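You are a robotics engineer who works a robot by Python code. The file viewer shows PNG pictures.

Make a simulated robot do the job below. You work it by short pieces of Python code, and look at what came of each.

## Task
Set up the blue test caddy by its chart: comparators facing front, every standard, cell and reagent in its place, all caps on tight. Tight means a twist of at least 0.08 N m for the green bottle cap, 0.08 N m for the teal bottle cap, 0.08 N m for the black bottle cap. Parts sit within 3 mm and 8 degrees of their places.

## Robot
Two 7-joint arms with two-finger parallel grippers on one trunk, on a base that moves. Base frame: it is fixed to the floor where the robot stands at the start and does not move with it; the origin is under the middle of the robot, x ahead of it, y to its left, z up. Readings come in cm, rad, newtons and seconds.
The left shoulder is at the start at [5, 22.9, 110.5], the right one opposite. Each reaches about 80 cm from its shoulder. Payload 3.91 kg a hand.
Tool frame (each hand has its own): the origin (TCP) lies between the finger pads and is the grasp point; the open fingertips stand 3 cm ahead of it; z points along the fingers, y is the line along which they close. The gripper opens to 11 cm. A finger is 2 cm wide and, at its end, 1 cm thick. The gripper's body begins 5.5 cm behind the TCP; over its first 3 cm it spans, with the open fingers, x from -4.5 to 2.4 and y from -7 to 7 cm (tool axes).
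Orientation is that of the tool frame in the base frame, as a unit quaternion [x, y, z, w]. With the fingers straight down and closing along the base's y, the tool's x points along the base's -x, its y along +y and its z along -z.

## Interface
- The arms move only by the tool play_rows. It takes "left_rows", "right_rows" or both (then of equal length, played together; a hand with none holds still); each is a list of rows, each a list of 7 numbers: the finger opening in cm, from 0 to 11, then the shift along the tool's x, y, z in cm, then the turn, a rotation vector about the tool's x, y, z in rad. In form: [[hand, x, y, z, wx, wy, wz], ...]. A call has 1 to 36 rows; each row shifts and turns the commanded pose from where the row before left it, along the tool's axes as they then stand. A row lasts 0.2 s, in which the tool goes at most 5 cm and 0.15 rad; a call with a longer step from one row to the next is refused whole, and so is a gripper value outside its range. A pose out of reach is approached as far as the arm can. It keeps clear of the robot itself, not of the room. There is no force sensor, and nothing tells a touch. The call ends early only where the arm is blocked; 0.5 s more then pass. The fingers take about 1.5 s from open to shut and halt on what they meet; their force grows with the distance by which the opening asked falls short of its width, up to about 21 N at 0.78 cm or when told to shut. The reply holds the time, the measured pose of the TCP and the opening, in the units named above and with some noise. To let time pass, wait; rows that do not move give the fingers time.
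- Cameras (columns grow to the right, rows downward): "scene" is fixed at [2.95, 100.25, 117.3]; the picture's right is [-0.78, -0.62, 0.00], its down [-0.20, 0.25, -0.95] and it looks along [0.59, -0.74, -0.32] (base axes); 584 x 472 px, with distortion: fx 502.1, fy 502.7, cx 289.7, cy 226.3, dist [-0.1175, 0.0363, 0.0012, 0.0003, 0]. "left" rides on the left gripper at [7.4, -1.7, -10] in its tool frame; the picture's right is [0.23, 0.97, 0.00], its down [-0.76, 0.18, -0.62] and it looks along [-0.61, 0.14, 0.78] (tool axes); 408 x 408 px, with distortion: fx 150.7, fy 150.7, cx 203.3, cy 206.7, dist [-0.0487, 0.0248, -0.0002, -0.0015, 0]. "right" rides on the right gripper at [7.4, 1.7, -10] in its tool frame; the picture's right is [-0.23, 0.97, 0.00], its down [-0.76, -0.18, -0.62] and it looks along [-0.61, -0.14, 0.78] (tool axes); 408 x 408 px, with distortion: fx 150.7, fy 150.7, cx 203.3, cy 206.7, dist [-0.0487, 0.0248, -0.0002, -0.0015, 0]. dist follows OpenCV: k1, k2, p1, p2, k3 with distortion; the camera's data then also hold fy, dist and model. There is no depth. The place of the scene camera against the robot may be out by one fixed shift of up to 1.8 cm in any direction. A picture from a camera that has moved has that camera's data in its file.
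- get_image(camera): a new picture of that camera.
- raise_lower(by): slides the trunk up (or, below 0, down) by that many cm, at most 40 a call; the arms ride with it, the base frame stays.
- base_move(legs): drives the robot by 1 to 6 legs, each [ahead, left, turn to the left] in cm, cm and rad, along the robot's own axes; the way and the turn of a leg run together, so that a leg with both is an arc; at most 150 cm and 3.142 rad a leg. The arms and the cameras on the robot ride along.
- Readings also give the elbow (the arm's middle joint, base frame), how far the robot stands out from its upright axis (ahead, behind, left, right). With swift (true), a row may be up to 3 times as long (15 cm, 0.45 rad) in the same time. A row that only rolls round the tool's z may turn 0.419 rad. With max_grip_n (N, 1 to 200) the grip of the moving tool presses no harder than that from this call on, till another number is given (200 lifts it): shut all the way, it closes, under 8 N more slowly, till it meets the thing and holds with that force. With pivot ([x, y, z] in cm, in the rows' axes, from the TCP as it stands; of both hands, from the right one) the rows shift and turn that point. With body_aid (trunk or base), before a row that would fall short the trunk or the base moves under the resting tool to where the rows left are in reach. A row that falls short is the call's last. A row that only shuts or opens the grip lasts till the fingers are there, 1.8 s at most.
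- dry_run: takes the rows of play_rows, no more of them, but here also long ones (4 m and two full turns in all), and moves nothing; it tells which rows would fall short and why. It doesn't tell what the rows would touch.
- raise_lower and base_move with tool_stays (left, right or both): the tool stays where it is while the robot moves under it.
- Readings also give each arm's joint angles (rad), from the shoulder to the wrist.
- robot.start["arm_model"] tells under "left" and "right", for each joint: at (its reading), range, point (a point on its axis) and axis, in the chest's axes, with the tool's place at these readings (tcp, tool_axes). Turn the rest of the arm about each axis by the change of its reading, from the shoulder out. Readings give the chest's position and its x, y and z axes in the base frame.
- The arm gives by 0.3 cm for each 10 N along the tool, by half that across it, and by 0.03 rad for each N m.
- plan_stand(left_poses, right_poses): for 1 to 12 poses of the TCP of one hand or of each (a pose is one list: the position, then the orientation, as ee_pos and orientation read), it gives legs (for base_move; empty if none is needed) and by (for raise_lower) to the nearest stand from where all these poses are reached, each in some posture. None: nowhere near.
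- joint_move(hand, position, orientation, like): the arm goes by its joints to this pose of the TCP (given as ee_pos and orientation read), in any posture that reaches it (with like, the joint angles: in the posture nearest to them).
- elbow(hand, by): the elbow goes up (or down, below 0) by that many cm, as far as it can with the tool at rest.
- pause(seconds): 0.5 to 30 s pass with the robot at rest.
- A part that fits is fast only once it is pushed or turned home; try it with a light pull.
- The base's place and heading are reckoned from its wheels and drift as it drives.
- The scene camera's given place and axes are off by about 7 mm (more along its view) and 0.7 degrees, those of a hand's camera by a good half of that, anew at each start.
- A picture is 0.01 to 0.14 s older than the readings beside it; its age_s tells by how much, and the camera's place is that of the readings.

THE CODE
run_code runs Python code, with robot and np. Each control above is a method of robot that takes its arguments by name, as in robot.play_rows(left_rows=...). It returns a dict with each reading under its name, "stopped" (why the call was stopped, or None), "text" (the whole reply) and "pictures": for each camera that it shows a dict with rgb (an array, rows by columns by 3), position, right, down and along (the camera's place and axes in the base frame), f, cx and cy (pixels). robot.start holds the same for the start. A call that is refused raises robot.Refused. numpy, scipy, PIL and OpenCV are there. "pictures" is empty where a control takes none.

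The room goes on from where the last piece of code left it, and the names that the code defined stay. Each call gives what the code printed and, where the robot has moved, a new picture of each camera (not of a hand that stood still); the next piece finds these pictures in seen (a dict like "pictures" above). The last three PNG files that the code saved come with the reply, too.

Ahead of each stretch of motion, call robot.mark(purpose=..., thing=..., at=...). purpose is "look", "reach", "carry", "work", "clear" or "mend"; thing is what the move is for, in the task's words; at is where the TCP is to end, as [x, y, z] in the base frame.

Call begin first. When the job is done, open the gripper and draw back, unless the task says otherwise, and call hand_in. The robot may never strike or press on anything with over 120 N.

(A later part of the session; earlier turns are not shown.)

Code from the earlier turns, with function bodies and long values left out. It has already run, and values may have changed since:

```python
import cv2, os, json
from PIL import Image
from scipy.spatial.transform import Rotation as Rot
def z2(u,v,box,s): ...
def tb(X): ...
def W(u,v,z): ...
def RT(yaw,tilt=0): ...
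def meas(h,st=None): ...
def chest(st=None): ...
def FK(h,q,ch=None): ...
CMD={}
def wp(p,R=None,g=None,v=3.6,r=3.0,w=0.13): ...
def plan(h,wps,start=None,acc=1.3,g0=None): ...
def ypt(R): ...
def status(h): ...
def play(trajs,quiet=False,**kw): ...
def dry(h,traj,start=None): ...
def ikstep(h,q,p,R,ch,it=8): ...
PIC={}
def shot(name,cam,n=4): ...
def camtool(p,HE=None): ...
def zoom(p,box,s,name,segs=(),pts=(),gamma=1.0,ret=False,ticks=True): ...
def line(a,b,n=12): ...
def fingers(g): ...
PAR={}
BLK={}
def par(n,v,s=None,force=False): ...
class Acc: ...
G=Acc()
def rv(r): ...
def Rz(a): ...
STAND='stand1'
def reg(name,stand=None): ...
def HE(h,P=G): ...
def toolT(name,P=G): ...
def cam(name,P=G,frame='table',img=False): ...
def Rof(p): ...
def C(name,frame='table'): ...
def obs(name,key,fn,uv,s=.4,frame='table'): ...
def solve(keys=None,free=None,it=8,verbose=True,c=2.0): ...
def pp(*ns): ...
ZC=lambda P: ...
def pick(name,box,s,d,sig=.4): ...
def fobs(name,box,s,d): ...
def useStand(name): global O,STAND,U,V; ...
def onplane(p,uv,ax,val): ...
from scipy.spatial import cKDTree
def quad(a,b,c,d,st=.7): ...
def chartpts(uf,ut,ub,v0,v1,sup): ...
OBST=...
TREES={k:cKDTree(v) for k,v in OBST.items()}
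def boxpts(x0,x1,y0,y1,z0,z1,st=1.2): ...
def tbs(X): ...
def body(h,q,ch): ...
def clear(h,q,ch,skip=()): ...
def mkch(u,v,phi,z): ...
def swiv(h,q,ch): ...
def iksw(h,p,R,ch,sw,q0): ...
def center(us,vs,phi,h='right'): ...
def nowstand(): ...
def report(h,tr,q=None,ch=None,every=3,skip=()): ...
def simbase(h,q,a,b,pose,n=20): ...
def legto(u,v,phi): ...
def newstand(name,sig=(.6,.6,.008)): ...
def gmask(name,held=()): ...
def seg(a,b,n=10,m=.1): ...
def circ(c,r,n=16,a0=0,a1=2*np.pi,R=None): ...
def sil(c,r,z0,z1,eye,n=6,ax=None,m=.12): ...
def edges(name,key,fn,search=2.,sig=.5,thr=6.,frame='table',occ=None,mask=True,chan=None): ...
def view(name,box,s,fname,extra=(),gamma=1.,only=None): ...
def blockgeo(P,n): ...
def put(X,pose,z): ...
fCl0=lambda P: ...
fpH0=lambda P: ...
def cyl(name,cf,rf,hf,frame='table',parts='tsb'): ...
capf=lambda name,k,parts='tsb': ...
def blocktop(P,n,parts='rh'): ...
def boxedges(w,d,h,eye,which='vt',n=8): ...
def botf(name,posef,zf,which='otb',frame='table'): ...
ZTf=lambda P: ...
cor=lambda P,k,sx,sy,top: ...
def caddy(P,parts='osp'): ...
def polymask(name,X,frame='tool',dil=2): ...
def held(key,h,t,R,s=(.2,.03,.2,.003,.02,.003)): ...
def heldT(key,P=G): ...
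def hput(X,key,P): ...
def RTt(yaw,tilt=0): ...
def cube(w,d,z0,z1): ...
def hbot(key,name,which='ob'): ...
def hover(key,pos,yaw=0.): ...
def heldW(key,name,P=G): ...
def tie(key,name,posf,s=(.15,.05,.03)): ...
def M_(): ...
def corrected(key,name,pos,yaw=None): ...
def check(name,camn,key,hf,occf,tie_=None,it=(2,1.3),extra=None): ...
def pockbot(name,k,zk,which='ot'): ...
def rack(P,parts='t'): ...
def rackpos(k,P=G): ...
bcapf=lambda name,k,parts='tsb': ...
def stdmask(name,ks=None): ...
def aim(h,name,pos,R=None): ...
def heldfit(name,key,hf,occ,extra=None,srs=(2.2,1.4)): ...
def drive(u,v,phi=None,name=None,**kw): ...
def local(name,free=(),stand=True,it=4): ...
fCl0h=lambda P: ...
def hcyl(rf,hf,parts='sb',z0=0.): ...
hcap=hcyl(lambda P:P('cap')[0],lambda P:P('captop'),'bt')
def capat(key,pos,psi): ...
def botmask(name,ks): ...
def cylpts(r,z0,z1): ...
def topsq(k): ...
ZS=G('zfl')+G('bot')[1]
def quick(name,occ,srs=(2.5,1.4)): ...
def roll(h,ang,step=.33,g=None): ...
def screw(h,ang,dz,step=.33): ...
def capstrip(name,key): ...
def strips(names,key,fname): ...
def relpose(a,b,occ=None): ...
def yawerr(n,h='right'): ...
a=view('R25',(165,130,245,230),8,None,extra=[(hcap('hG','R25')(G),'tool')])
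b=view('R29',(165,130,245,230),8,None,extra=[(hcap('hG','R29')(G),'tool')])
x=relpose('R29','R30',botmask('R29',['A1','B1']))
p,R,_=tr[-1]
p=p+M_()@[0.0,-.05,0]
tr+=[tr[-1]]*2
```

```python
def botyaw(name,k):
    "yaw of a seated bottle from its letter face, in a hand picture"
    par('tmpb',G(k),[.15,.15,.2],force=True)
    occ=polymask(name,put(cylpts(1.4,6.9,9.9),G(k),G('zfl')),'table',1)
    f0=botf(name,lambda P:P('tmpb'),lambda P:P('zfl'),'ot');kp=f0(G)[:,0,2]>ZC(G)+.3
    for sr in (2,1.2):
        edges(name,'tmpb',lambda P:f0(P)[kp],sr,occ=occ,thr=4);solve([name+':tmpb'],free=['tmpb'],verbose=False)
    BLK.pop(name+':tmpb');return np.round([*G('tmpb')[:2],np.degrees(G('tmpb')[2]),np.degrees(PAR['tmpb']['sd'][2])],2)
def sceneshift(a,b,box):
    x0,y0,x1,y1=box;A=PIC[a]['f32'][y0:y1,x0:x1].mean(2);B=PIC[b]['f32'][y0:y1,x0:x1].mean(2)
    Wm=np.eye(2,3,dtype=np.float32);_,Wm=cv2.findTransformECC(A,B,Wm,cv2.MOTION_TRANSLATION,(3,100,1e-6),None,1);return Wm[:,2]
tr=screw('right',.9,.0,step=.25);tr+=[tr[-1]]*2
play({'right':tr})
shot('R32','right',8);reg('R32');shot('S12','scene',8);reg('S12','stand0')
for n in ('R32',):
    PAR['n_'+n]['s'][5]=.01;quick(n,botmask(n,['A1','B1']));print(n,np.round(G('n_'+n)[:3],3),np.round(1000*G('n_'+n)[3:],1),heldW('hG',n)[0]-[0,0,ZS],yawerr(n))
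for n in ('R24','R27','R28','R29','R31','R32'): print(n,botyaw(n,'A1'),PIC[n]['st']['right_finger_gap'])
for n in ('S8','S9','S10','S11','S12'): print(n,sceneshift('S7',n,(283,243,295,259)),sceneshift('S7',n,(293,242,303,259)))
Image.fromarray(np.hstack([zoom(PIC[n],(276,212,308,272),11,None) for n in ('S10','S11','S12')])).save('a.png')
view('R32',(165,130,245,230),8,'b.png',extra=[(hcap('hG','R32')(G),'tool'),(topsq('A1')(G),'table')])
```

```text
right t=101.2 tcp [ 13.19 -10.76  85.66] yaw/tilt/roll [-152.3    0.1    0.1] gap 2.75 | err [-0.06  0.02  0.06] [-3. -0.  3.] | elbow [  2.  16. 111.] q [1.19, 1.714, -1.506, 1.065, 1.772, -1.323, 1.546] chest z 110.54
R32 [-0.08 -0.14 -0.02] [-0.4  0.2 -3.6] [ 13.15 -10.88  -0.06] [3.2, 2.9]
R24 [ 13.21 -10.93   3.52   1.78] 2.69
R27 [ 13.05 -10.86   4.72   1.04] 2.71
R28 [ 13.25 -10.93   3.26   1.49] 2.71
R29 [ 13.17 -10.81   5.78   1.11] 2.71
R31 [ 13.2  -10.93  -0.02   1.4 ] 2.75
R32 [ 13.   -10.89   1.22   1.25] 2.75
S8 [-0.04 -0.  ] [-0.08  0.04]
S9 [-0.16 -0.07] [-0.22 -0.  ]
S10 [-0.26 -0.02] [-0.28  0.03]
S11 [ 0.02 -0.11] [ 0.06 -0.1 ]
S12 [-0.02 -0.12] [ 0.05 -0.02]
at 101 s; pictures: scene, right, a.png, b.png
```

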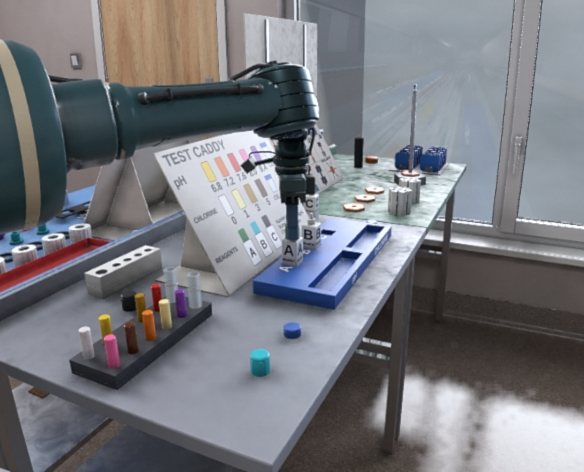

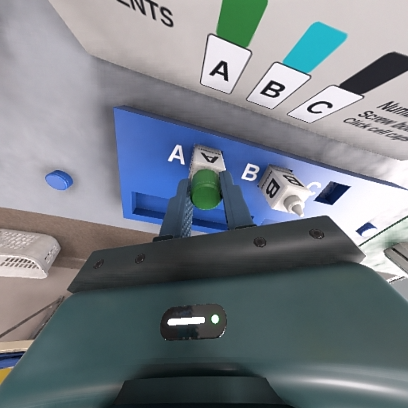

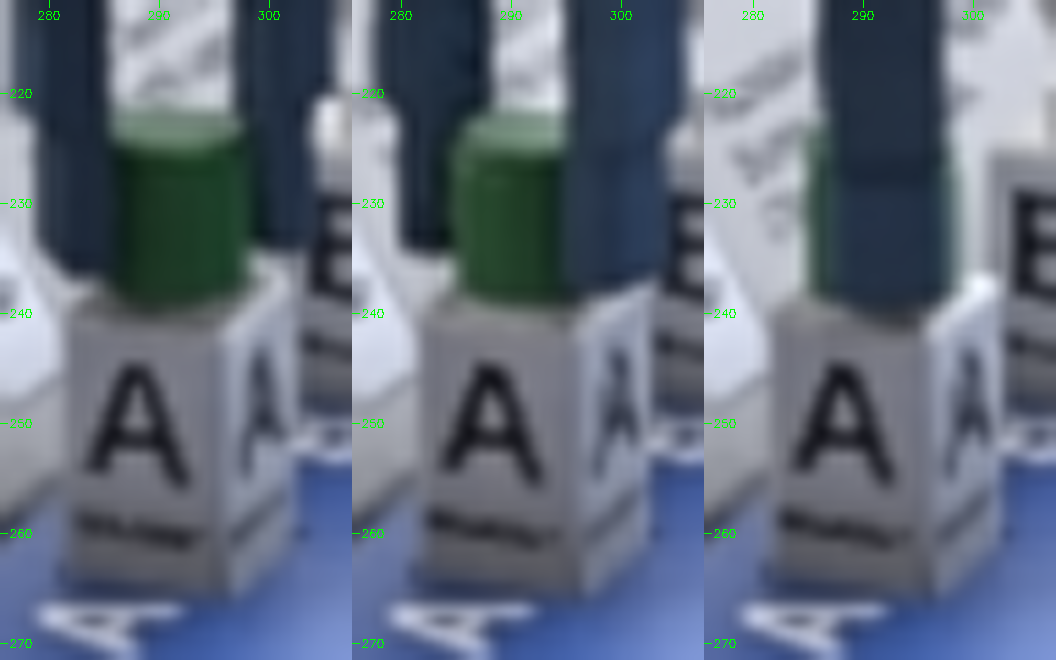

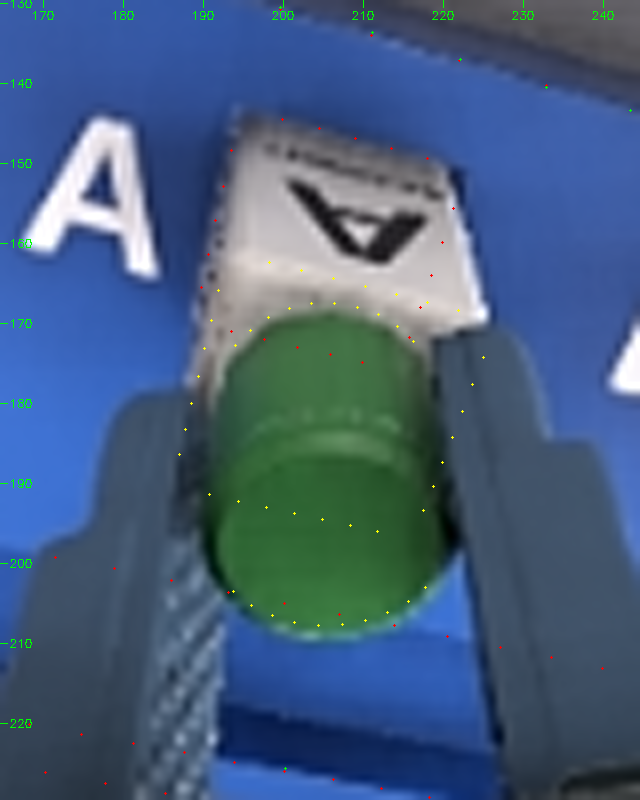

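```python
tr=screw('right',1.3,.05,step=.25);tr+=[tr[-1]]*2
play({'right':tr})
shot('R33','right',8);reg('R33');shot('S13','scene',10);reg('S13','stand0')
for n in ('R33',):
    PAR['n_'+n]['s'][5]=.01;quick(n,botmask(n,['A1','B1']));print(n,np.round(G('n_'+n)[:3],3),np.round(1000*G('n_'+n)[3:],1),heldW('hG',n)[0]-[0,0,ZS],yawerr(n))
def vedge(n,x0,x1,y0,y1):
    f=PIC[n]['f32'][y0:y1,x0:x1].mean((1,2));g=np.abs(np.gradient(f));i=g.argmax();return y0+i+.5*(g[i-1]-g[i+1])/(g[i-1]-2*g[i]+g[i+1])
for n in ('S7','S8','S9','S10','S11','S13'): print(n,round(vedge(n,290,294,220,229),2),sceneshift('S7',n,(283,243,295,259)),sceneshift('S7',n,(293,242,303,259)))
Image.fromarray(np.hstack([zoom(PIC[n],(276,212,308,272),11,None) for n in ('S9','S10','S11','S13')])).save('a.png')
Image.fromarray(np.hstack([zoom(PIC[n],(180,135,232,215),9,None) for n in ('R25','R29','R33')])).save('b.png')
zoom(PIC['R5'],(70,0,140,80),12,'c.png',gamma=.6)
```

```text
right t=102.9 tcp [ 13.1  -10.75  85.56] yaw/tilt/roll [133.3  -0.2  -0. ] gap 2.69 | err [-0.16  0.03  0.01] [-2. -4.  4.] | elbow [  2.  16. 112.] q [1.112, 1.716, -1.454, 1.065, 1.798, -1.307, 2.84] chest z 110.54
R33 [-0.03 -0.13 -0.01] [-0.6  0.1 -2.4] [ 13.12 -10.93  -0.15] [5.4, 3.5]
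S7 222.91 [ 0. -0.] [ 0. -0.]
S8 223.66 [-0.04 -0.  ] [-0.08  0.04]
S9 224.02 [-0.16 -0.07] [-0.22 -0.  ]
S10 225.08 [-0.26 -0.02] [-0.28  0.03]
S11 225.27 [ 0.02 -0.11] [ 0.06 -0.1 ]
S13 225.42 [-0.55 -0.22] [-0.35 -0.03]
at 103 s; pictures: scene, right, a.png, b.png, c.png
```

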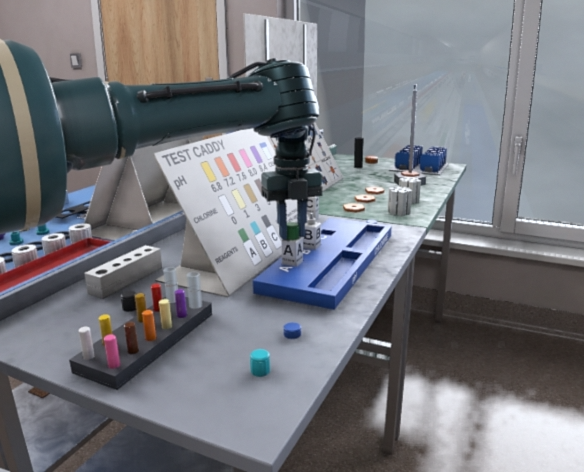

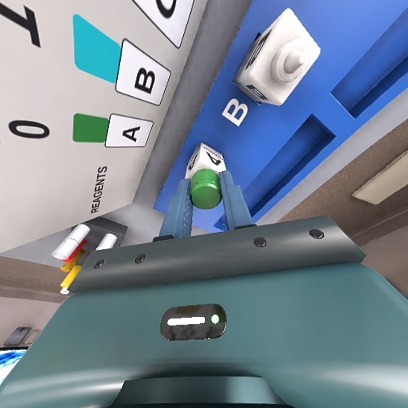

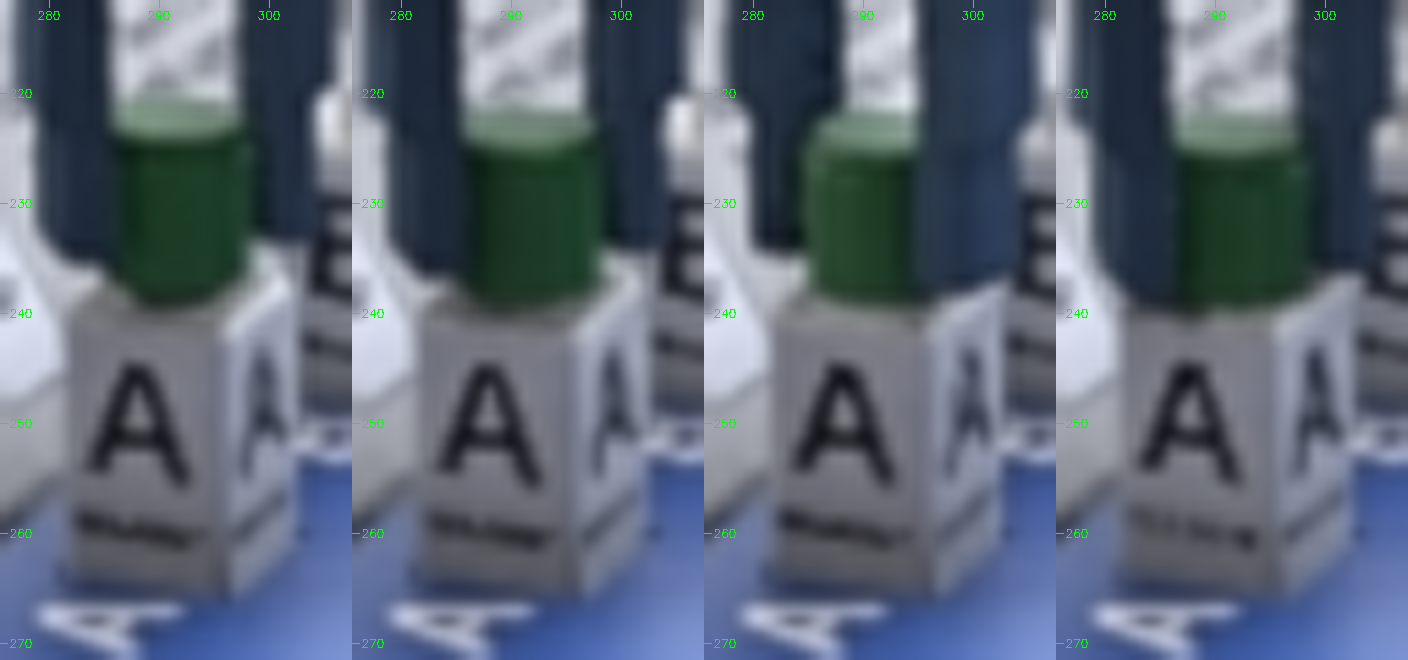

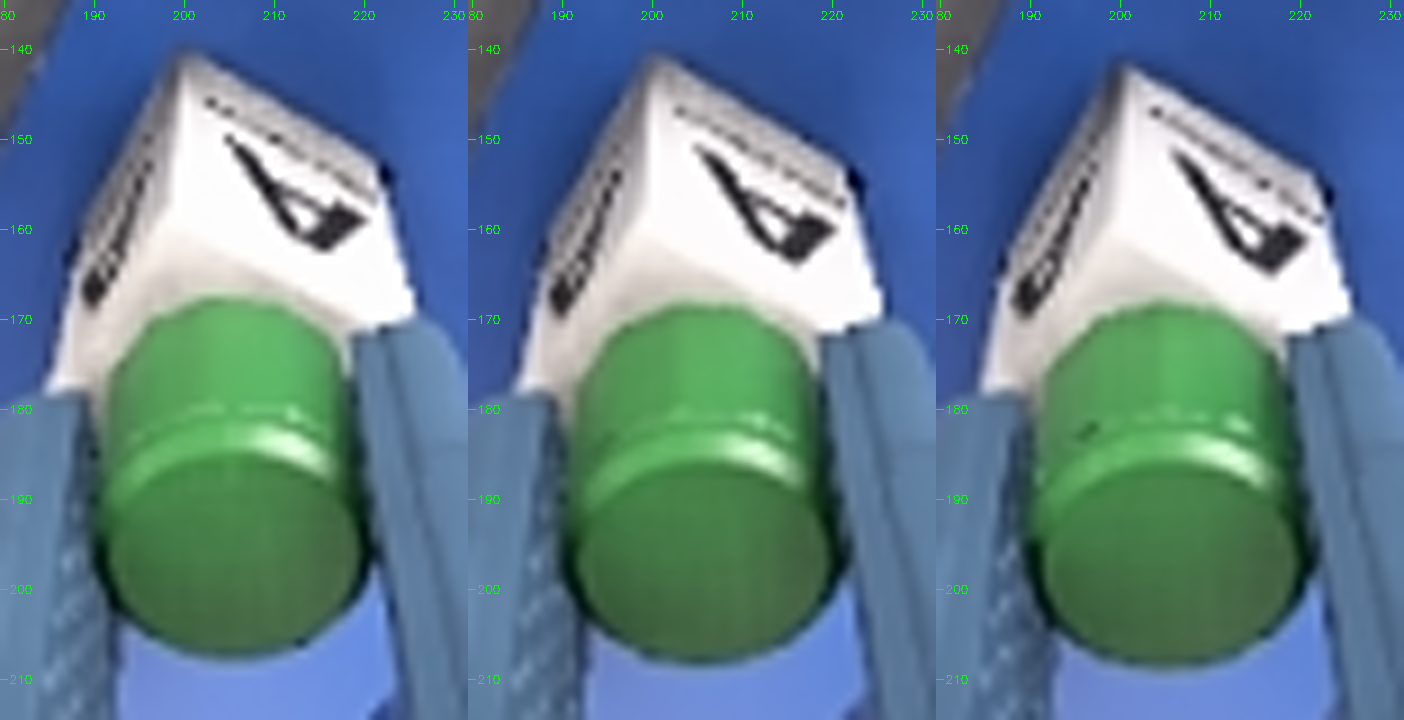

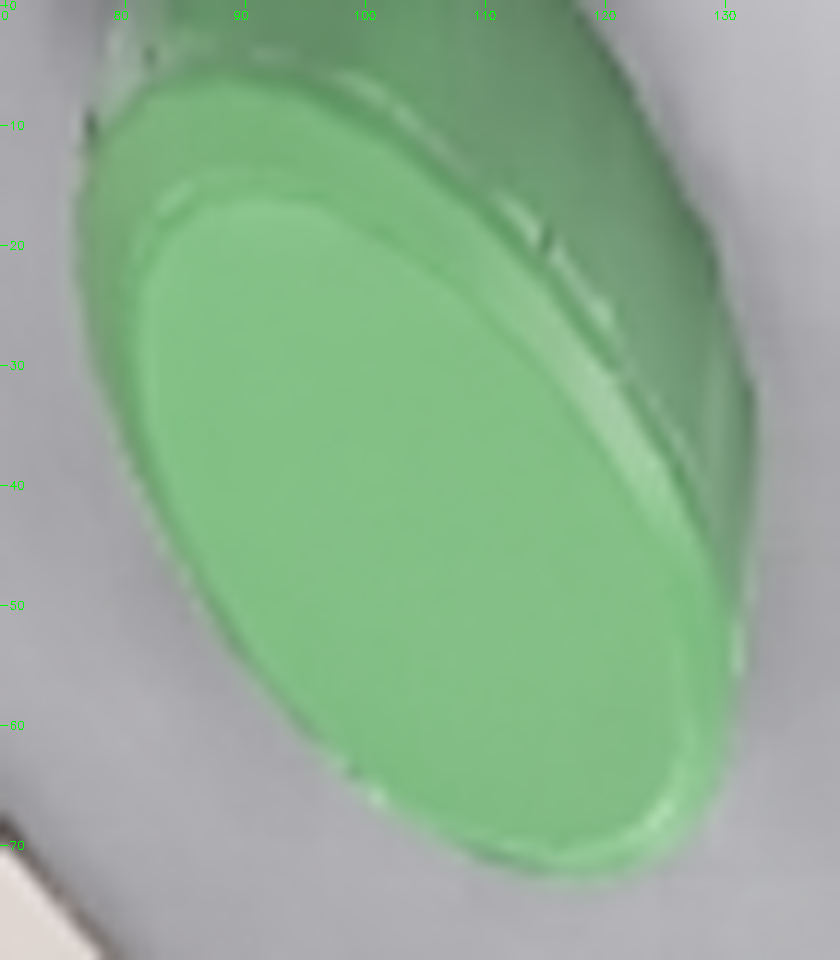

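```python
p,R=CMD['right']
play({'right':[(p,R,4.2)]*2})
shot('R34','right',8);reg('R34');shot('S14','scene',10);reg('S14','stand0');x=relpose('R33','R34',botmask('R33',['A1','B1']));print('twist',round(-x[5]/.03,3))
PAR['n_R34']['s'][5]=.01;quick('R34',botmask('R34',['A1','B1']))
for n in ('R29','R30','R33','R34'):
    if n+':cad' not in BLK: PAR['n_'+n]['s'][5]=.01;quick(n,botmask(n,['A1','B1']))
    Rc=PIC[n]['cmd']['right'][1];print(n,'seen lag',np.round(1000*Rot.from_matrix(M_()@toolT(n)[1]@Rc.T).as_rotvec(),1),yawerr(n),PIC[n]['st']['right_joint angles'])
print(sceneshift('S7','S14',(283,243,295,259)),sceneshift('S7','S14',(293,242,303,259)),vedge('S14',290,294,220,229))
Image.fromarray(np.hstack([zoom(PIC[n],(180,135,232,215),9,None) for n in ('R30','R33','R34')])).save('b.png')
```

```text
right t=104.1 tcp [ 13.07 -10.72  85.5 ] yaw/tilt/roll [133.3  -0.2  -0. ] gap 4.19 | err [-0.18  0.06 -0.06] [-1. -3.  5.] | elbow [  2.  16. 112.] q [1.112, 1.716, -1.456, 1.066, 1.798, -1.306, 2.84] chest z 110.54
points 77 shift [ 0.    0.   -0.11] turn mrad [0.06 0.43 0.2 ] median res 0.04
twist -0.007
R29 seen lag [-4.7 -1.7 -0.6] [3.5, 4.5] [1.34, 1.719, -1.614, 1.075, 1.731, -1.344, 2.854]
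R30 seen lag [ 1.4  5.9 -1. ] [2.9, 3.0] [1.337, 1.712, -1.616, 1.065, 1.733, -1.351, 2.852]
R33 seen lag [-2.2 -3.7  2.1] [5.4, 3.5] [1.112, 1.716, -1.454, 1.065, 1.798, -1.307, 2.84]
R34 seen lag [-1.7 -3.4  3.2] [5.4, 4.3] [1.112, 1.716, -1.456, 1.066, 1.798, -1.306, 2.84]
[-0.52 -0.24] [-0.37 -0.02] 225.49964249134064
at 104 s; pictures: scene, right, b.png
```

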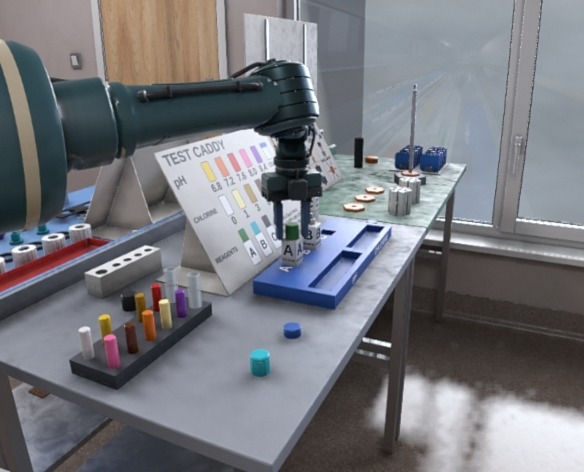

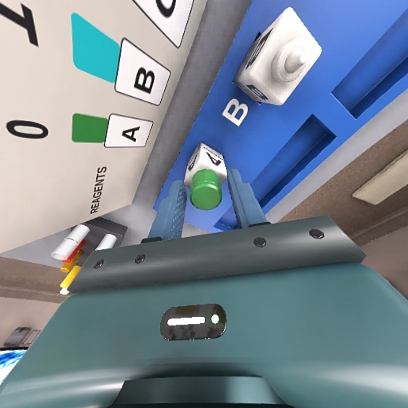

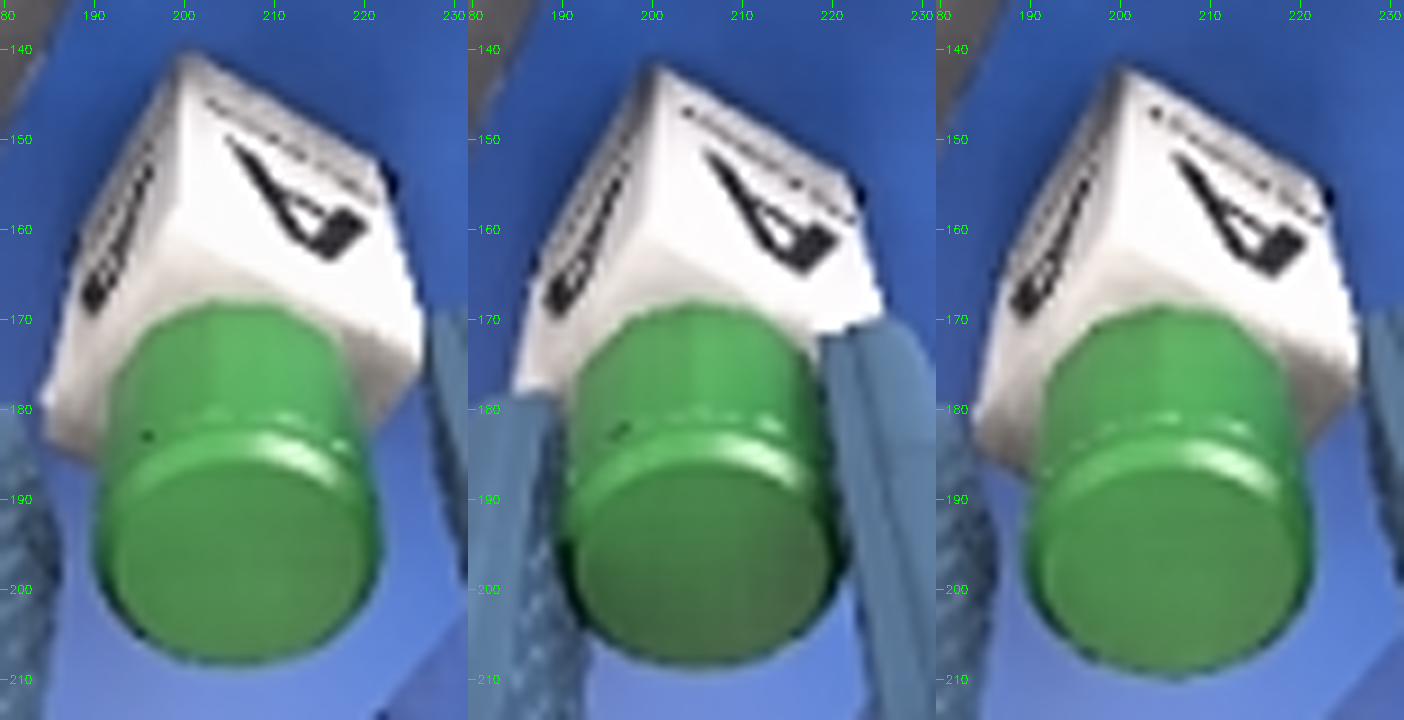

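```python
p,R=CMD['right'];CMD['right']=(p,R)
tr=roll('right',-np.radians(120),step=.41);p,R,_=tr[-1];p=p+[0,0,.15]+M_()@[.05,-.1,0];tr+=[(p,R,4.2),(p,R,0.)]
play({'right':tr},max_grip_n=14)
shot('R35','right',6);reg('R35')
tr=screw('right',np.radians(105),.1,step=.25);tr+=[tr[-1]]
play({'right':tr})
shot('R36','right',8);reg('R36');shot('S15','scene',10);reg('S15','stand0')
print(sceneshift('S7','S15',(283,243,295,259)),sceneshift('S7','S15',(293,242,303,259)),vedge('S15',290,294,220,229),'caddy',sceneshift('S7','S15',(245,275,345,312)),sceneshift('S7','S15',(350,220,398,262)))
PAR['n_R36']['s'][5]=.01;quick('R36',botmask('R36',['A1','B1']))
for n in ('R36',):
    Rc=PIC[n]['cmd']['right'][1];print(n,'seen lag',np.round(1000*Rot.from_matrix(M_()@toolT(n)[1]@Rc.T).as_rotvec(),1),yawerr(n),botyaw(n,'A1'))
Image.fromarray(np.hstack([zoom(PIC[n],(180,135,232,215),9,None) for n in ('R34','R35','R36')])).save('b.png')
Image.fromarray(np.hstack([zoom(PIC[n],(276,212,308,272),11,None) for n in ('S7','S14','S15')])).save('a.png')
```

```text
right t=107.3 tcp [ 13.18 -10.88  85.62] yaw/tilt/roll [-106.9    0.     0.1] gap 2.71 | err [-0.13 -0.   -0.09] [-1. -2.  3.] | elbow [  2.  16. 112.] q [1.127, 1.714, -1.45, 1.059, 1.785, -1.325, 0.747] chest z 110.24
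right t=109.3 tcp [ 13.27 -10.89  85.55] yaw/tilt/roll [148.3  -0.1  -0. ] gap 2.76 | err [-0.03 -0.01 -0.05] [-1. -3.  6.] | elbow [  2.  16. 111.] q [1.187, 1.71, -1.506, 1.061, 1.777, -1.321, 2.58] chest z 110.53
[-0.57 -0.18] [-0.53  0.01] 221.93616054952145 caddy [-0.01  0.01] [-0.01  0.03]
R36 seen lag [-1.2 -2.8 21.2] [5.9, 5.8] [ 13.1  -10.81   4.64   1.26]
at 109 s; pictures: scene, right, b.png, a.png
```

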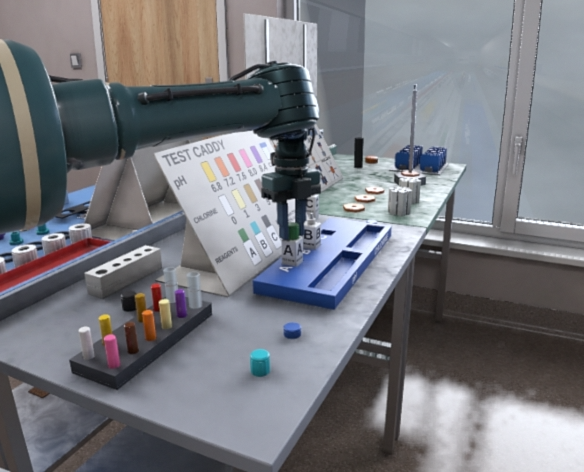

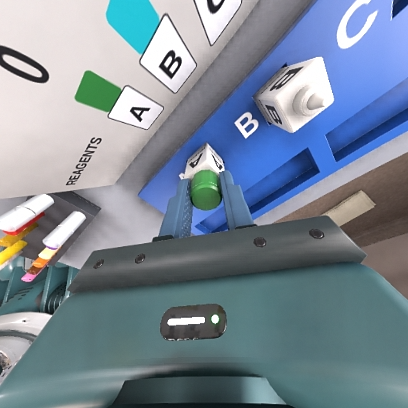

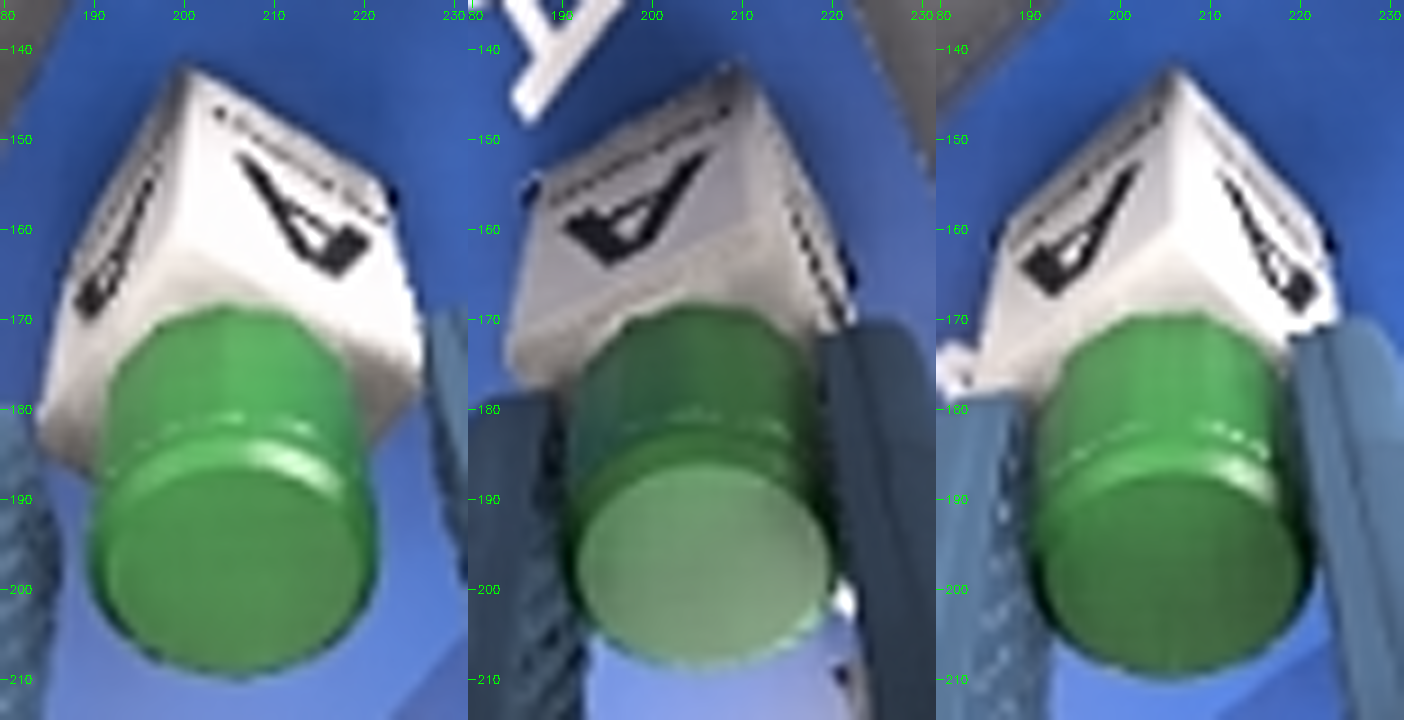

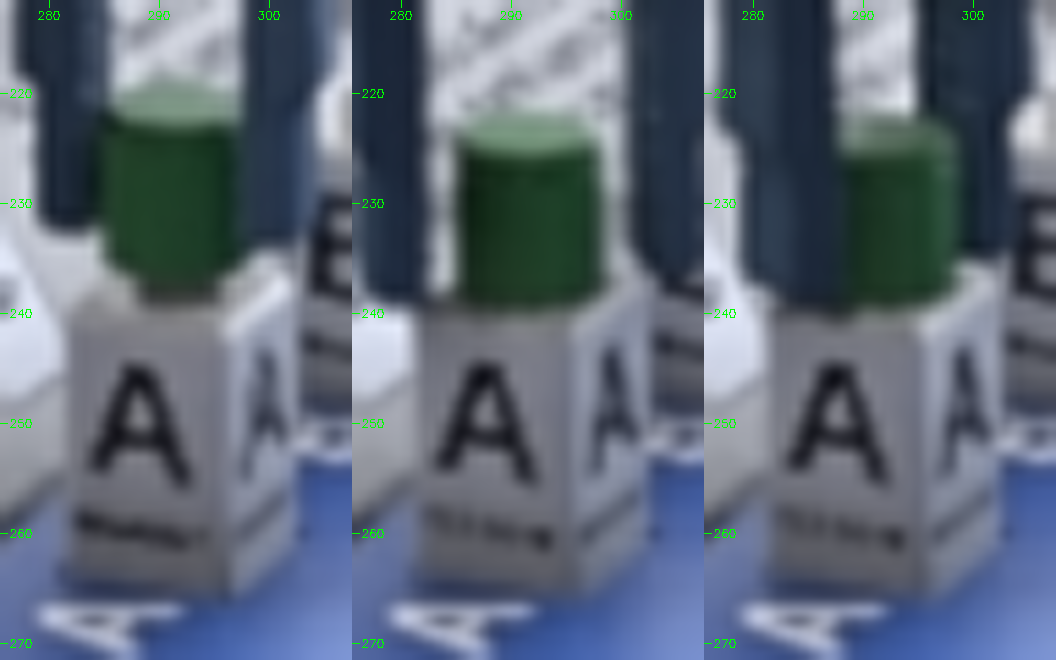

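```python
PAR['n_R36']['s'][5]=.05
par('ledge',[52.3,0.,78.9,1.2],[1,.02,1,.5])
def ledgef(name,v0,v1,parts='bt'):
    def f(P):
        u,k,z,w=P('ledge');o=[]
        if 'b' in parts: o.append(seg([u+k*v0,v0,P('zt')],[u+k*v1,v1,P('zt')],14))
        if 't' in parts: o.append(seg([u+k*v0,v0,z],[u+k*v1,v1,z],14))
        return np.concatenate(o)
    return f
par('ledge',[52.3,0.,78.9,1.2],[1,.02,1,.5],force=True)
rng={'R19':(0,-16),'R20':(-2,-14),'R5':(-9,-28),'R6':(-10,-24),'R4':(5,-20),'R7':(-14,-33),'R2':(20,-8)}
print(onplane(C('R19'),(291,100),2,74.1),onplane(C('R5'),(240,100),2,74.1),onplane(C('R6'),(254,120),2,74.1))
print(onplane(C('R19'),(319,80),0,52.3),onplane(C('R5'),(251,100),0,52.3),onplane(C('R6'),(275.5,120),0,52.3))
for sr in (5,2.5,1.5):
    for n,(a,b) in rng.items(): edges(n,'ledge',ledgef(n,a,b,'t' if n=='R7' else 'bt'),sr,thr=4,sig=.8)
    solve([n+':ledge' for n in rng if n+':ledge' in BLK],free=['ledge'],verbose=sr<2)
pp('ledge','pH0','blk')
for sr in (2,1.2): edges('R7','pH0',fpH0,sr,thr=20,sig=.7,occ=polymask('R7',hput(cube(3.5,3.5,0,7),'hB',G)))
solve(it=3);useStand(STAND);pp('ledge','pH0','blk','zt','he_right')
view('R6',(200,60,330,230),6,'a.png',only=['ledge'])
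# finger side profile: outer face of the +y finger, on the plane x=+1
c=cam('R19',G,'tool');g=PIC['R19']['st']['right_finger_gap']/2
for uv in [(840,893),(862,925),(882,972),(922,976),(960,1060),(1045,1208)]:
    X=onplane(c,z2(*uv,(100,20),6),0,.95);print(uv,'thick',round(X[1]-g,2),'z',round(X[2],2))
```

```text
[52.37 -5.82 74.1 ] [ 52.14 -18.07  74.1 ] [ 52.15 -19.65  74.1 ]
[52.3  -4.46 78.03] [ 52.3  -15.75  77.74] [ 52.3  -16.74  77.78]
rms 0.61 worst [('R4:ledge', 1.2), ('R5:ledge', 0.7), ('R2:ledge', 0.6), ('R20:ledge', 0.4), ('R7:ledge', 0.3), ('R19:ledge', 0.3), ('R6:ledge', 0.2)]
ledge        [52.267  0.008 79.113  1.2  ] +- [0.016 0.001 0.018 0.5  ]
pH0          [ 48.1   -41.005   3.112] +- [0.083 0.119 0.003]
blk          [4.419 4.454 0.86  1.124 3.002 3.904 1.906 2.025] +- [0.014 0.03  0.004 0.015 0.011 0.034 0.01  0.037]
rms 0.67 worst [('L0:cFRt', 2.4), ('S0:cFLb', 2.0), ('R2:cBLb', 1.9), ('S0:sB0', 1.9), ('R13:rFLt', 1.8), ('R13:cFLb', 1.5), ('S0:cBLb', 1.4), ('R2:cFLb', 1.4)]
ledge        [52.216  0.007 79.094  1.2  ] +- [0.064 0.002 0.054 0.5  ]
pH0          [ 48.103 -40.984   3.114] +- [0.08  0.101 0.003]
blk          [4.415 4.439 0.858 1.123 3.004 3.902 1.902 2.024] +- [0.014 0.028 0.004 0.014 0.011 0.033 0.01  0.035]
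zt           [74.109] +- [0.052]
he_right     [-0.051 -0.25  -0.076 -0.001  0.003 -0.004] +- [0.02  0.014 0.045 0.001 0.001 0.001]
(840, 893) thick 0.92 z 2.8
(862, 925) thick 1.02 z 1.68
(882, 972) thick 1.0 z 0.33
(922, 976) thick 1.45 z 0.05
(960, 1060) thick 1.39 z -1.81
(1045, 1208) thick 1.47 z -4.2
at 109 s; pictures: a.png
```

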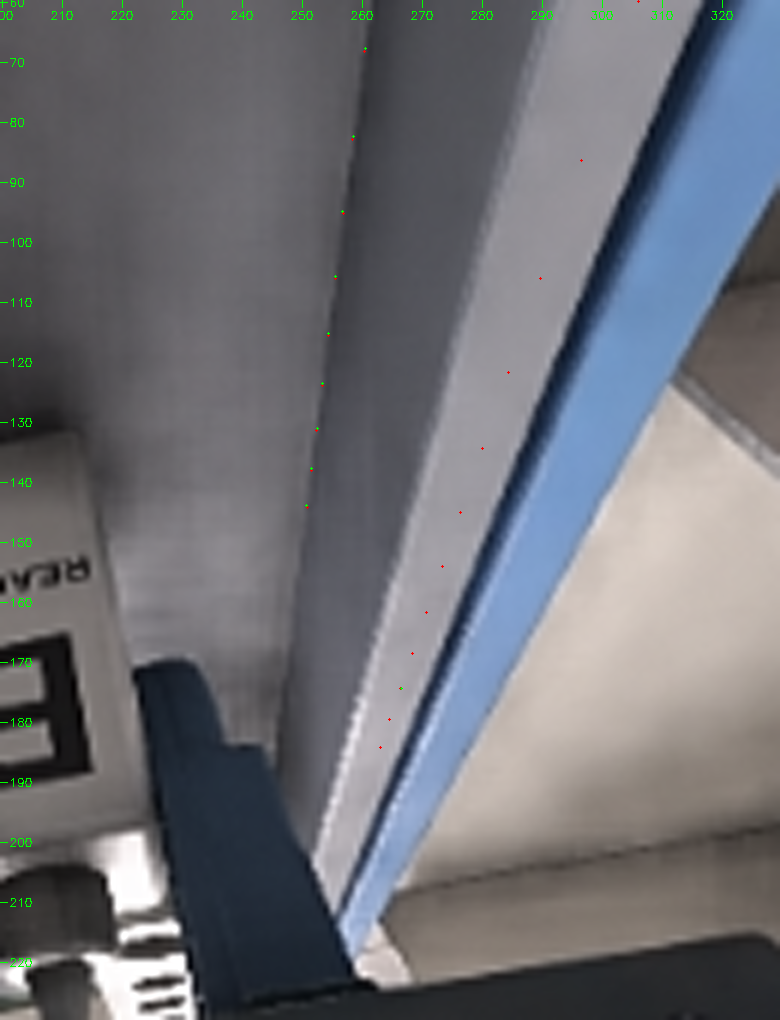

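```python
par('ledge',[52.25,0.007,78.0,1.2],[1,.02,1,.5],force=True)
for sr in (2.5,1.5):
    for n,(a,b) in rng.items(): edges(n,'ledge',ledgef(n,a,b,'t' if n=='R7' else 'bt'),sr,thr=4,sig=.8)
    solve([n+':ledge' for n in rng if n+':ledge' in BLK],free=['ledge'],verbose=sr<2)
solve(it=3,verbose=False);useStand(STAND);pp('ledge','pH0')
OBST['ledge']=quad([52.1,36,78.1],[52.0,-53,78.1],[54.5,-53,78.1],[54.5,36,78.1]);TREES['ledge']=cKDTree(OBST['ledge'])
p0,R0_=CMD['right']
trU=[(p0,R0_,5.2)]+plan('right',[wp(p0+[0,0,4.5],RT(165),g=5.2,r=2,w=.148),wp(W(8,13,90),RT(-80,8),w=.148)])
q=report('right',trU,every=6)
for us,vs,phi in ((54,38.3,-10),(56,38.3,-12)):
    PS=center(us,vs,phi)+(110.5,);print(PS);ch=mkch(*PS);p,R,_,_=FK('right',q,ch);print(tb(p),ypt(R))
    gpH=W(48.3,-32.2,79.2);Rg=RT(-91.6,45)
    tr2=plan('right',[wp(W(47.5,-8,88),RT(-91,35),r=6),wp(gpH-Rg[:,2]*6,Rg,r=0),wp(gpH,r=0),wp(W(46.8,-10.3,79.2),RT(-90,45),r=0),wp(W(46.8,-13,84),RT(-90,20)),wp(W(46.8,-19,84),RT(-90),r=1.5),wp(W(46.8,-19,79.4))],start=(p,R))
    report('right',tr2,q,ch,every=4)
```

```text
rms 0.44 worst [('R4:ledge', 0.7), ('R5:ledge', 0.5), ('R6:ledge', 0.5), ('R20:ledge', 0.4), ('R7:ledge', 0.3), ('R2:ledge', 0.2), ('R19:ledge', 0.2)]
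ledge        [52.267  0.007 78.     1.2  ] +- [0.063 0.002 0.053 0.5  ]
pH0          [ 48.109 -40.965   3.114] +- [0.08  0.1   0.003]
  5 [12.7 -8.5 90.1] [ 1.23  1.84 -1.41  1.26  1.69 -1.43  2.18] 0.0 (10.3, 'cam/chart') [ -1.  18. 113.]
  11 [10.4  1.8 90. ] [ 1.25  2.18 -1.5   1.83  1.62 -1.3   1.55] 0.0 (13.3, 'grip/chart') [ -8.  26. 116.]
  17 [ 8.3 11.8 90. ] [ 1.29  2.52 -1.59  2.23  1.55 -1.18  0.79] 0.0 (16.1, 'grip/chart') [-12.  35. 117.]
  19 [ 8. 13. 90.] [ 1.29  2.56 -1.6   2.27  1.54 -1.17  0.69] 0.0 (16.9, 'grip/chart') [-12.  37. 117.]
  min clearance (9.5, 'cam/chart') max err 0.0
(np.float64(53.05250450351166), np.float64(61.72033843231421), -10, 110.5)
[53.06  6.7  89.97] (np.float64(-64.71383155204045), np.float64(8.00000027450731), np.float64(2.229656728983285e-06))
  3 [50.  -1.3 88.9] [ 1.35  2.56 -1.71  2.14  1.25 -1.01  0.91] 0.0 (7.3, 'grip/chart') [ 27.  24. 116.]
  7 [ 47.8 -14.8  86.4] [ 1.52  2.35 -1.86  1.72  0.93 -0.84  1.12] 0.0 (3.2, 'fore/chart') [ 30.  19. 111.]
  11 [ 48.4 -28.6  82.8] [ 1.71  1.94 -2.17  0.99  1.14 -0.51  0.92] 0.0 (3.5, 'fore/chart') [ 40.  11. 108.]
  15 [ 47.7 -22.9  79.2] [ 1.4   2.   -2.18  1.28  0.76 -0.41  1.53] 0.0 (1.4, 'cam/ledge') [ 38.  12. 111.]
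  19 [ 46.8 -10.7  79.9] [ 1.38  2.32 -2.11  1.82  0.5  -0.64  1.66] 0.0 (2.9, 'fore/chart') [ 30.  18. 113.]
  23 [ 46.8 -15.5  84. ] [ 0.9   2.08 -1.74  1.3   2.07 -0.79  0.46] 0.0 (6.0, 'grip/nb') [ 39.  13. 119.]
  27 [ 46.8 -19.   79.4] [ 1.1   1.72 -2.1   0.66  2.48 -1.09  0.08] 0.0 (4.7, 'grip/nb') [ 46.   8. 111.]
  min clearance (1.2, 'cam/ledge') max err 0.112
(np.float64(55.87043971605766), np.float64(61.73913851089294), -12, 110.5)
[53.96  6.75 89.97] (np.float64(-66.71383155204045), np.float64(8.000000274507311), np.float64(2.229656728983285e-06))
  3 [50.4 -1.5 88.9] [ 1.36  2.56 -1.71  2.12  1.25 -1.    0.88] 0.0 (7.7, 'grip/chart') [ 28.  25. 116.]
  7 [ 47.8 -15.   86.4] [ 1.53  2.35 -1.86  1.7   0.95 -0.81  1.06] 0.0 (3.6, 'fore/chart') [ 31.  20. 111.]
  11 [ 48.4 -28.7  82.7] [ 1.74  1.93 -2.19  0.96  1.19 -0.49  0.83] 0.0 (3.7, 'grip/nb') [ 41.  11. 108.]
  15 [ 47.7 -22.8  79.2] [ 1.45  2.01 -2.19  1.26  0.79 -0.39  1.45] 0.0 (1.4, 'cam/ledge') [ 38.  13. 111.]
  19 [ 46.8 -10.7  79.9] [ 1.42  2.35 -2.12  1.8   0.53 -0.6   1.56] 0.0 (3.3, 'cam/ledge') [ 31.  20. 113.]
  23 [ 46.8 -15.5  84. ] [ 0.93  2.07 -1.76  1.28  2.07 -0.8   0.41] 0.0 (6.0, 'grip/nb') [ 40.  13. 118.]
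  27 [ 46.8 -19.   79.4] [ 1.12  1.7  -2.14  0.62  2.51 -1.1   0.03] 0.0 (4.7, 'grip/nb') [ 47.   9. 111.]
  min clearance (1.2, 'cam/ledge') max err 0.195
at 109 s; pictures: none, as the robot has not moved
```

```python
PS=center(54,38.5,-12)+(110.5,);ch=mkch(*PS);c0,Rc0=chest()
# pose that lands over the lane once the base has moved
pL,RL=W(50,-19,107),RT(-91,35);pS=c0+Rc0@ch[1].T@(pL-ch[0]);RS=Rc0@ch[1].T@RL;print(tb(pS),ypt(RS))
trU=[(p0,R0_,5.2)]+plan('right',[wp(p0+[0,0,5],RT(160),g=5.2,r=2,w=.148),wp(pS,RS,w=.148)])
q=report('right',trU,every=6);print(dry('right',trU))
a=np.array(nowstand());print([clear('right',q,mkch(*(a+(np.array(PS)-a)*s_))) for s_ in np.linspace(0,1,8)])
tr2=plan('right',[wp(W(48.3,-22,93),RT(-91,42),r=6),wp(gpH-Rg[:,2]*6,Rg,r=0),wp(gpH,r=0),wp(W(46.8,-10.3,79.2),RT(-90,45),r=0),wp(W(46.8,-13,84),RT(-90,20)),wp(W(46.8,-18,84),RT(-90),r=1.5),wp(W(46.8,-18,79.4))],start=(pL,RL))
report('right',tr2,q,ch,every=4)
```

```text
[  0.13 -11.8  107.03] (np.float64(-104.28616784530769), np.float64(35.0), np.float64(0.0))
  5 [ 11.1 -11.1  93.3] [ 1.24  1.79 -1.3   1.15  1.55 -1.54  2.16] 0.0 (12.3, 'cam/chart') [  0.  17. 113.]
  11 [  4.8 -11.5 101.1] [ 1.23  2.01 -1.18  1.38  1.32 -1.48  1.41] 0.0 (19.6, 'cam/chart') [ -5.  22. 115.]
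  17 [  0.1 -11.8 107. ] [ 1.27  2.19 -1.14  1.45  1.33 -1.3   0.71] 0.0 (28.5, 'grip/chart') [ -8.  26. 116.]
  min clearance (9.5, 'cam/chart') max err 0.0
every row is in reach
[(28.5, 'grip/chart'), (22.4, 'grip/chart'), (16.5, 'grip/chart'), (11.6, 'grip/chart'), (9.0, 'cam/chart'), (8.8, 'cam/chart'), (9.8, 'grip/chart'), (9.8, 'grip/nb')]
  3 [ 48.9 -20.9  98. ] [ 1.38  2.2  -1.47  1.49  1.21 -1.    0.82] 0.0 (2.1, 'grip/nb') [ 33.  16. 114.]
  7 [ 48.4 -26.8  85.2] [ 1.53  1.97 -1.99  1.13  1.11 -0.56  0.97] 0.0 (4.0, 'grip/nb') [ 38.  12. 110.]
  11 [ 47.9 -26.1  79.2] [ 0.96  1.78 -2.02  1.07  0.98 -0.21  1.61] 0.0 (1.2, 'cam/ledge') [ 43.   9. 112.]
  15 [ 46.9 -11.9  79.2] [ 1.22  2.18 -2.12  1.77  0.29 -0.58  2.  ] 0.0 (2.1, 'cam/ledge') [ 33.  16. 115.]
  19 [ 46.8 -13.6  83.6] [ 0.86  2.14 -1.73  1.5   1.83 -0.6   0.71] 0.0 (6.1, 'fore/chart') [ 37.  14. 120.]
  23 [ 46.8 -18.   80. ] [ 1.07  1.75 -1.95  0.76  2.33 -1.09  0.16] 0.0 (4.9, 'grip/nb') [ 44.   9. 112.]
  24 [ 46.8 -18.   79.4] [ 1.08  1.74 -1.98  0.75  2.36 -1.08  0.14] 0.0 (4.7, 'grip/nb') [ 44.   9. 111.]
  min clearance (-0.9, 'cam/nb') max err 0.105
at 109 s; pictures: scene
```

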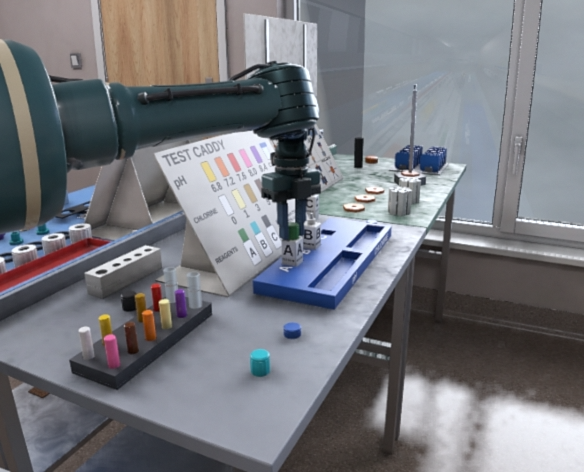

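```python
pL,RL=W(48.5,-19,106),RT(-91,35);pS=c0+Rc0@ch[1].T@(pL-ch[0]);RS=Rc0@ch[1].T@RL
robot.mark(purpose='clear',thing='green bottle cap',at=list(pS))
trU=[(p0,R0_,5.2)]+plan('right',[wp(p0+[0,0,5],RT(160),g=5.2,r=2,w=.148),wp(pS,RS,w=.148)])
play({'right':trU})
shot('R37','right');reg('R37');shot('S16','scene',8);reg('S16','stand0')
robot.mark(purpose='reach',thing='pH comparator',at=list(W(48.3,-32.2,79.2)))
drive(PS[0],PS[1],PS[2],'stand6');status('right')
shot('R38','right');reg('R38')
view('R38',(60,0,340,240),5,'a.png',extra=[(fpH0(G),'table'),(ledgef('R38',-10,-45)(G),'table')])
```

```text
right t=113.9 tcp [ -1.48 -11.54 106.12] yaw/tilt/roll [-104.1   35.    -0. ] gap 5.15 | err [-0.15 -0.08  0.09] [-1.  0.  4.] | elbow [ -9.  27. 116.] q [1.285, 2.224, -1.19, 1.454, 1.351, -1.253, 0.681] chest z 110.83
stopped in leg 1: the robot was blocked (the scanner: something stands in the base's way); the commanded pose is now the measured one [ 31.4  64.2 -21.3 110.6]
right t=118.8 tcp [ 12.85 -14.86 105.94] yaw/tilt/roll [-100.2   35.     0. ] gap 5.15 | err [0. 0. 0.] [0. 0. 0.] | elbow [  3.  23. 116.] q [1.285, 2.224, -1.192, 1.452, 1.351, -1.251, 0.682] chest z 110.6
at 119 s; pictures: scene, right, left, a.png
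```

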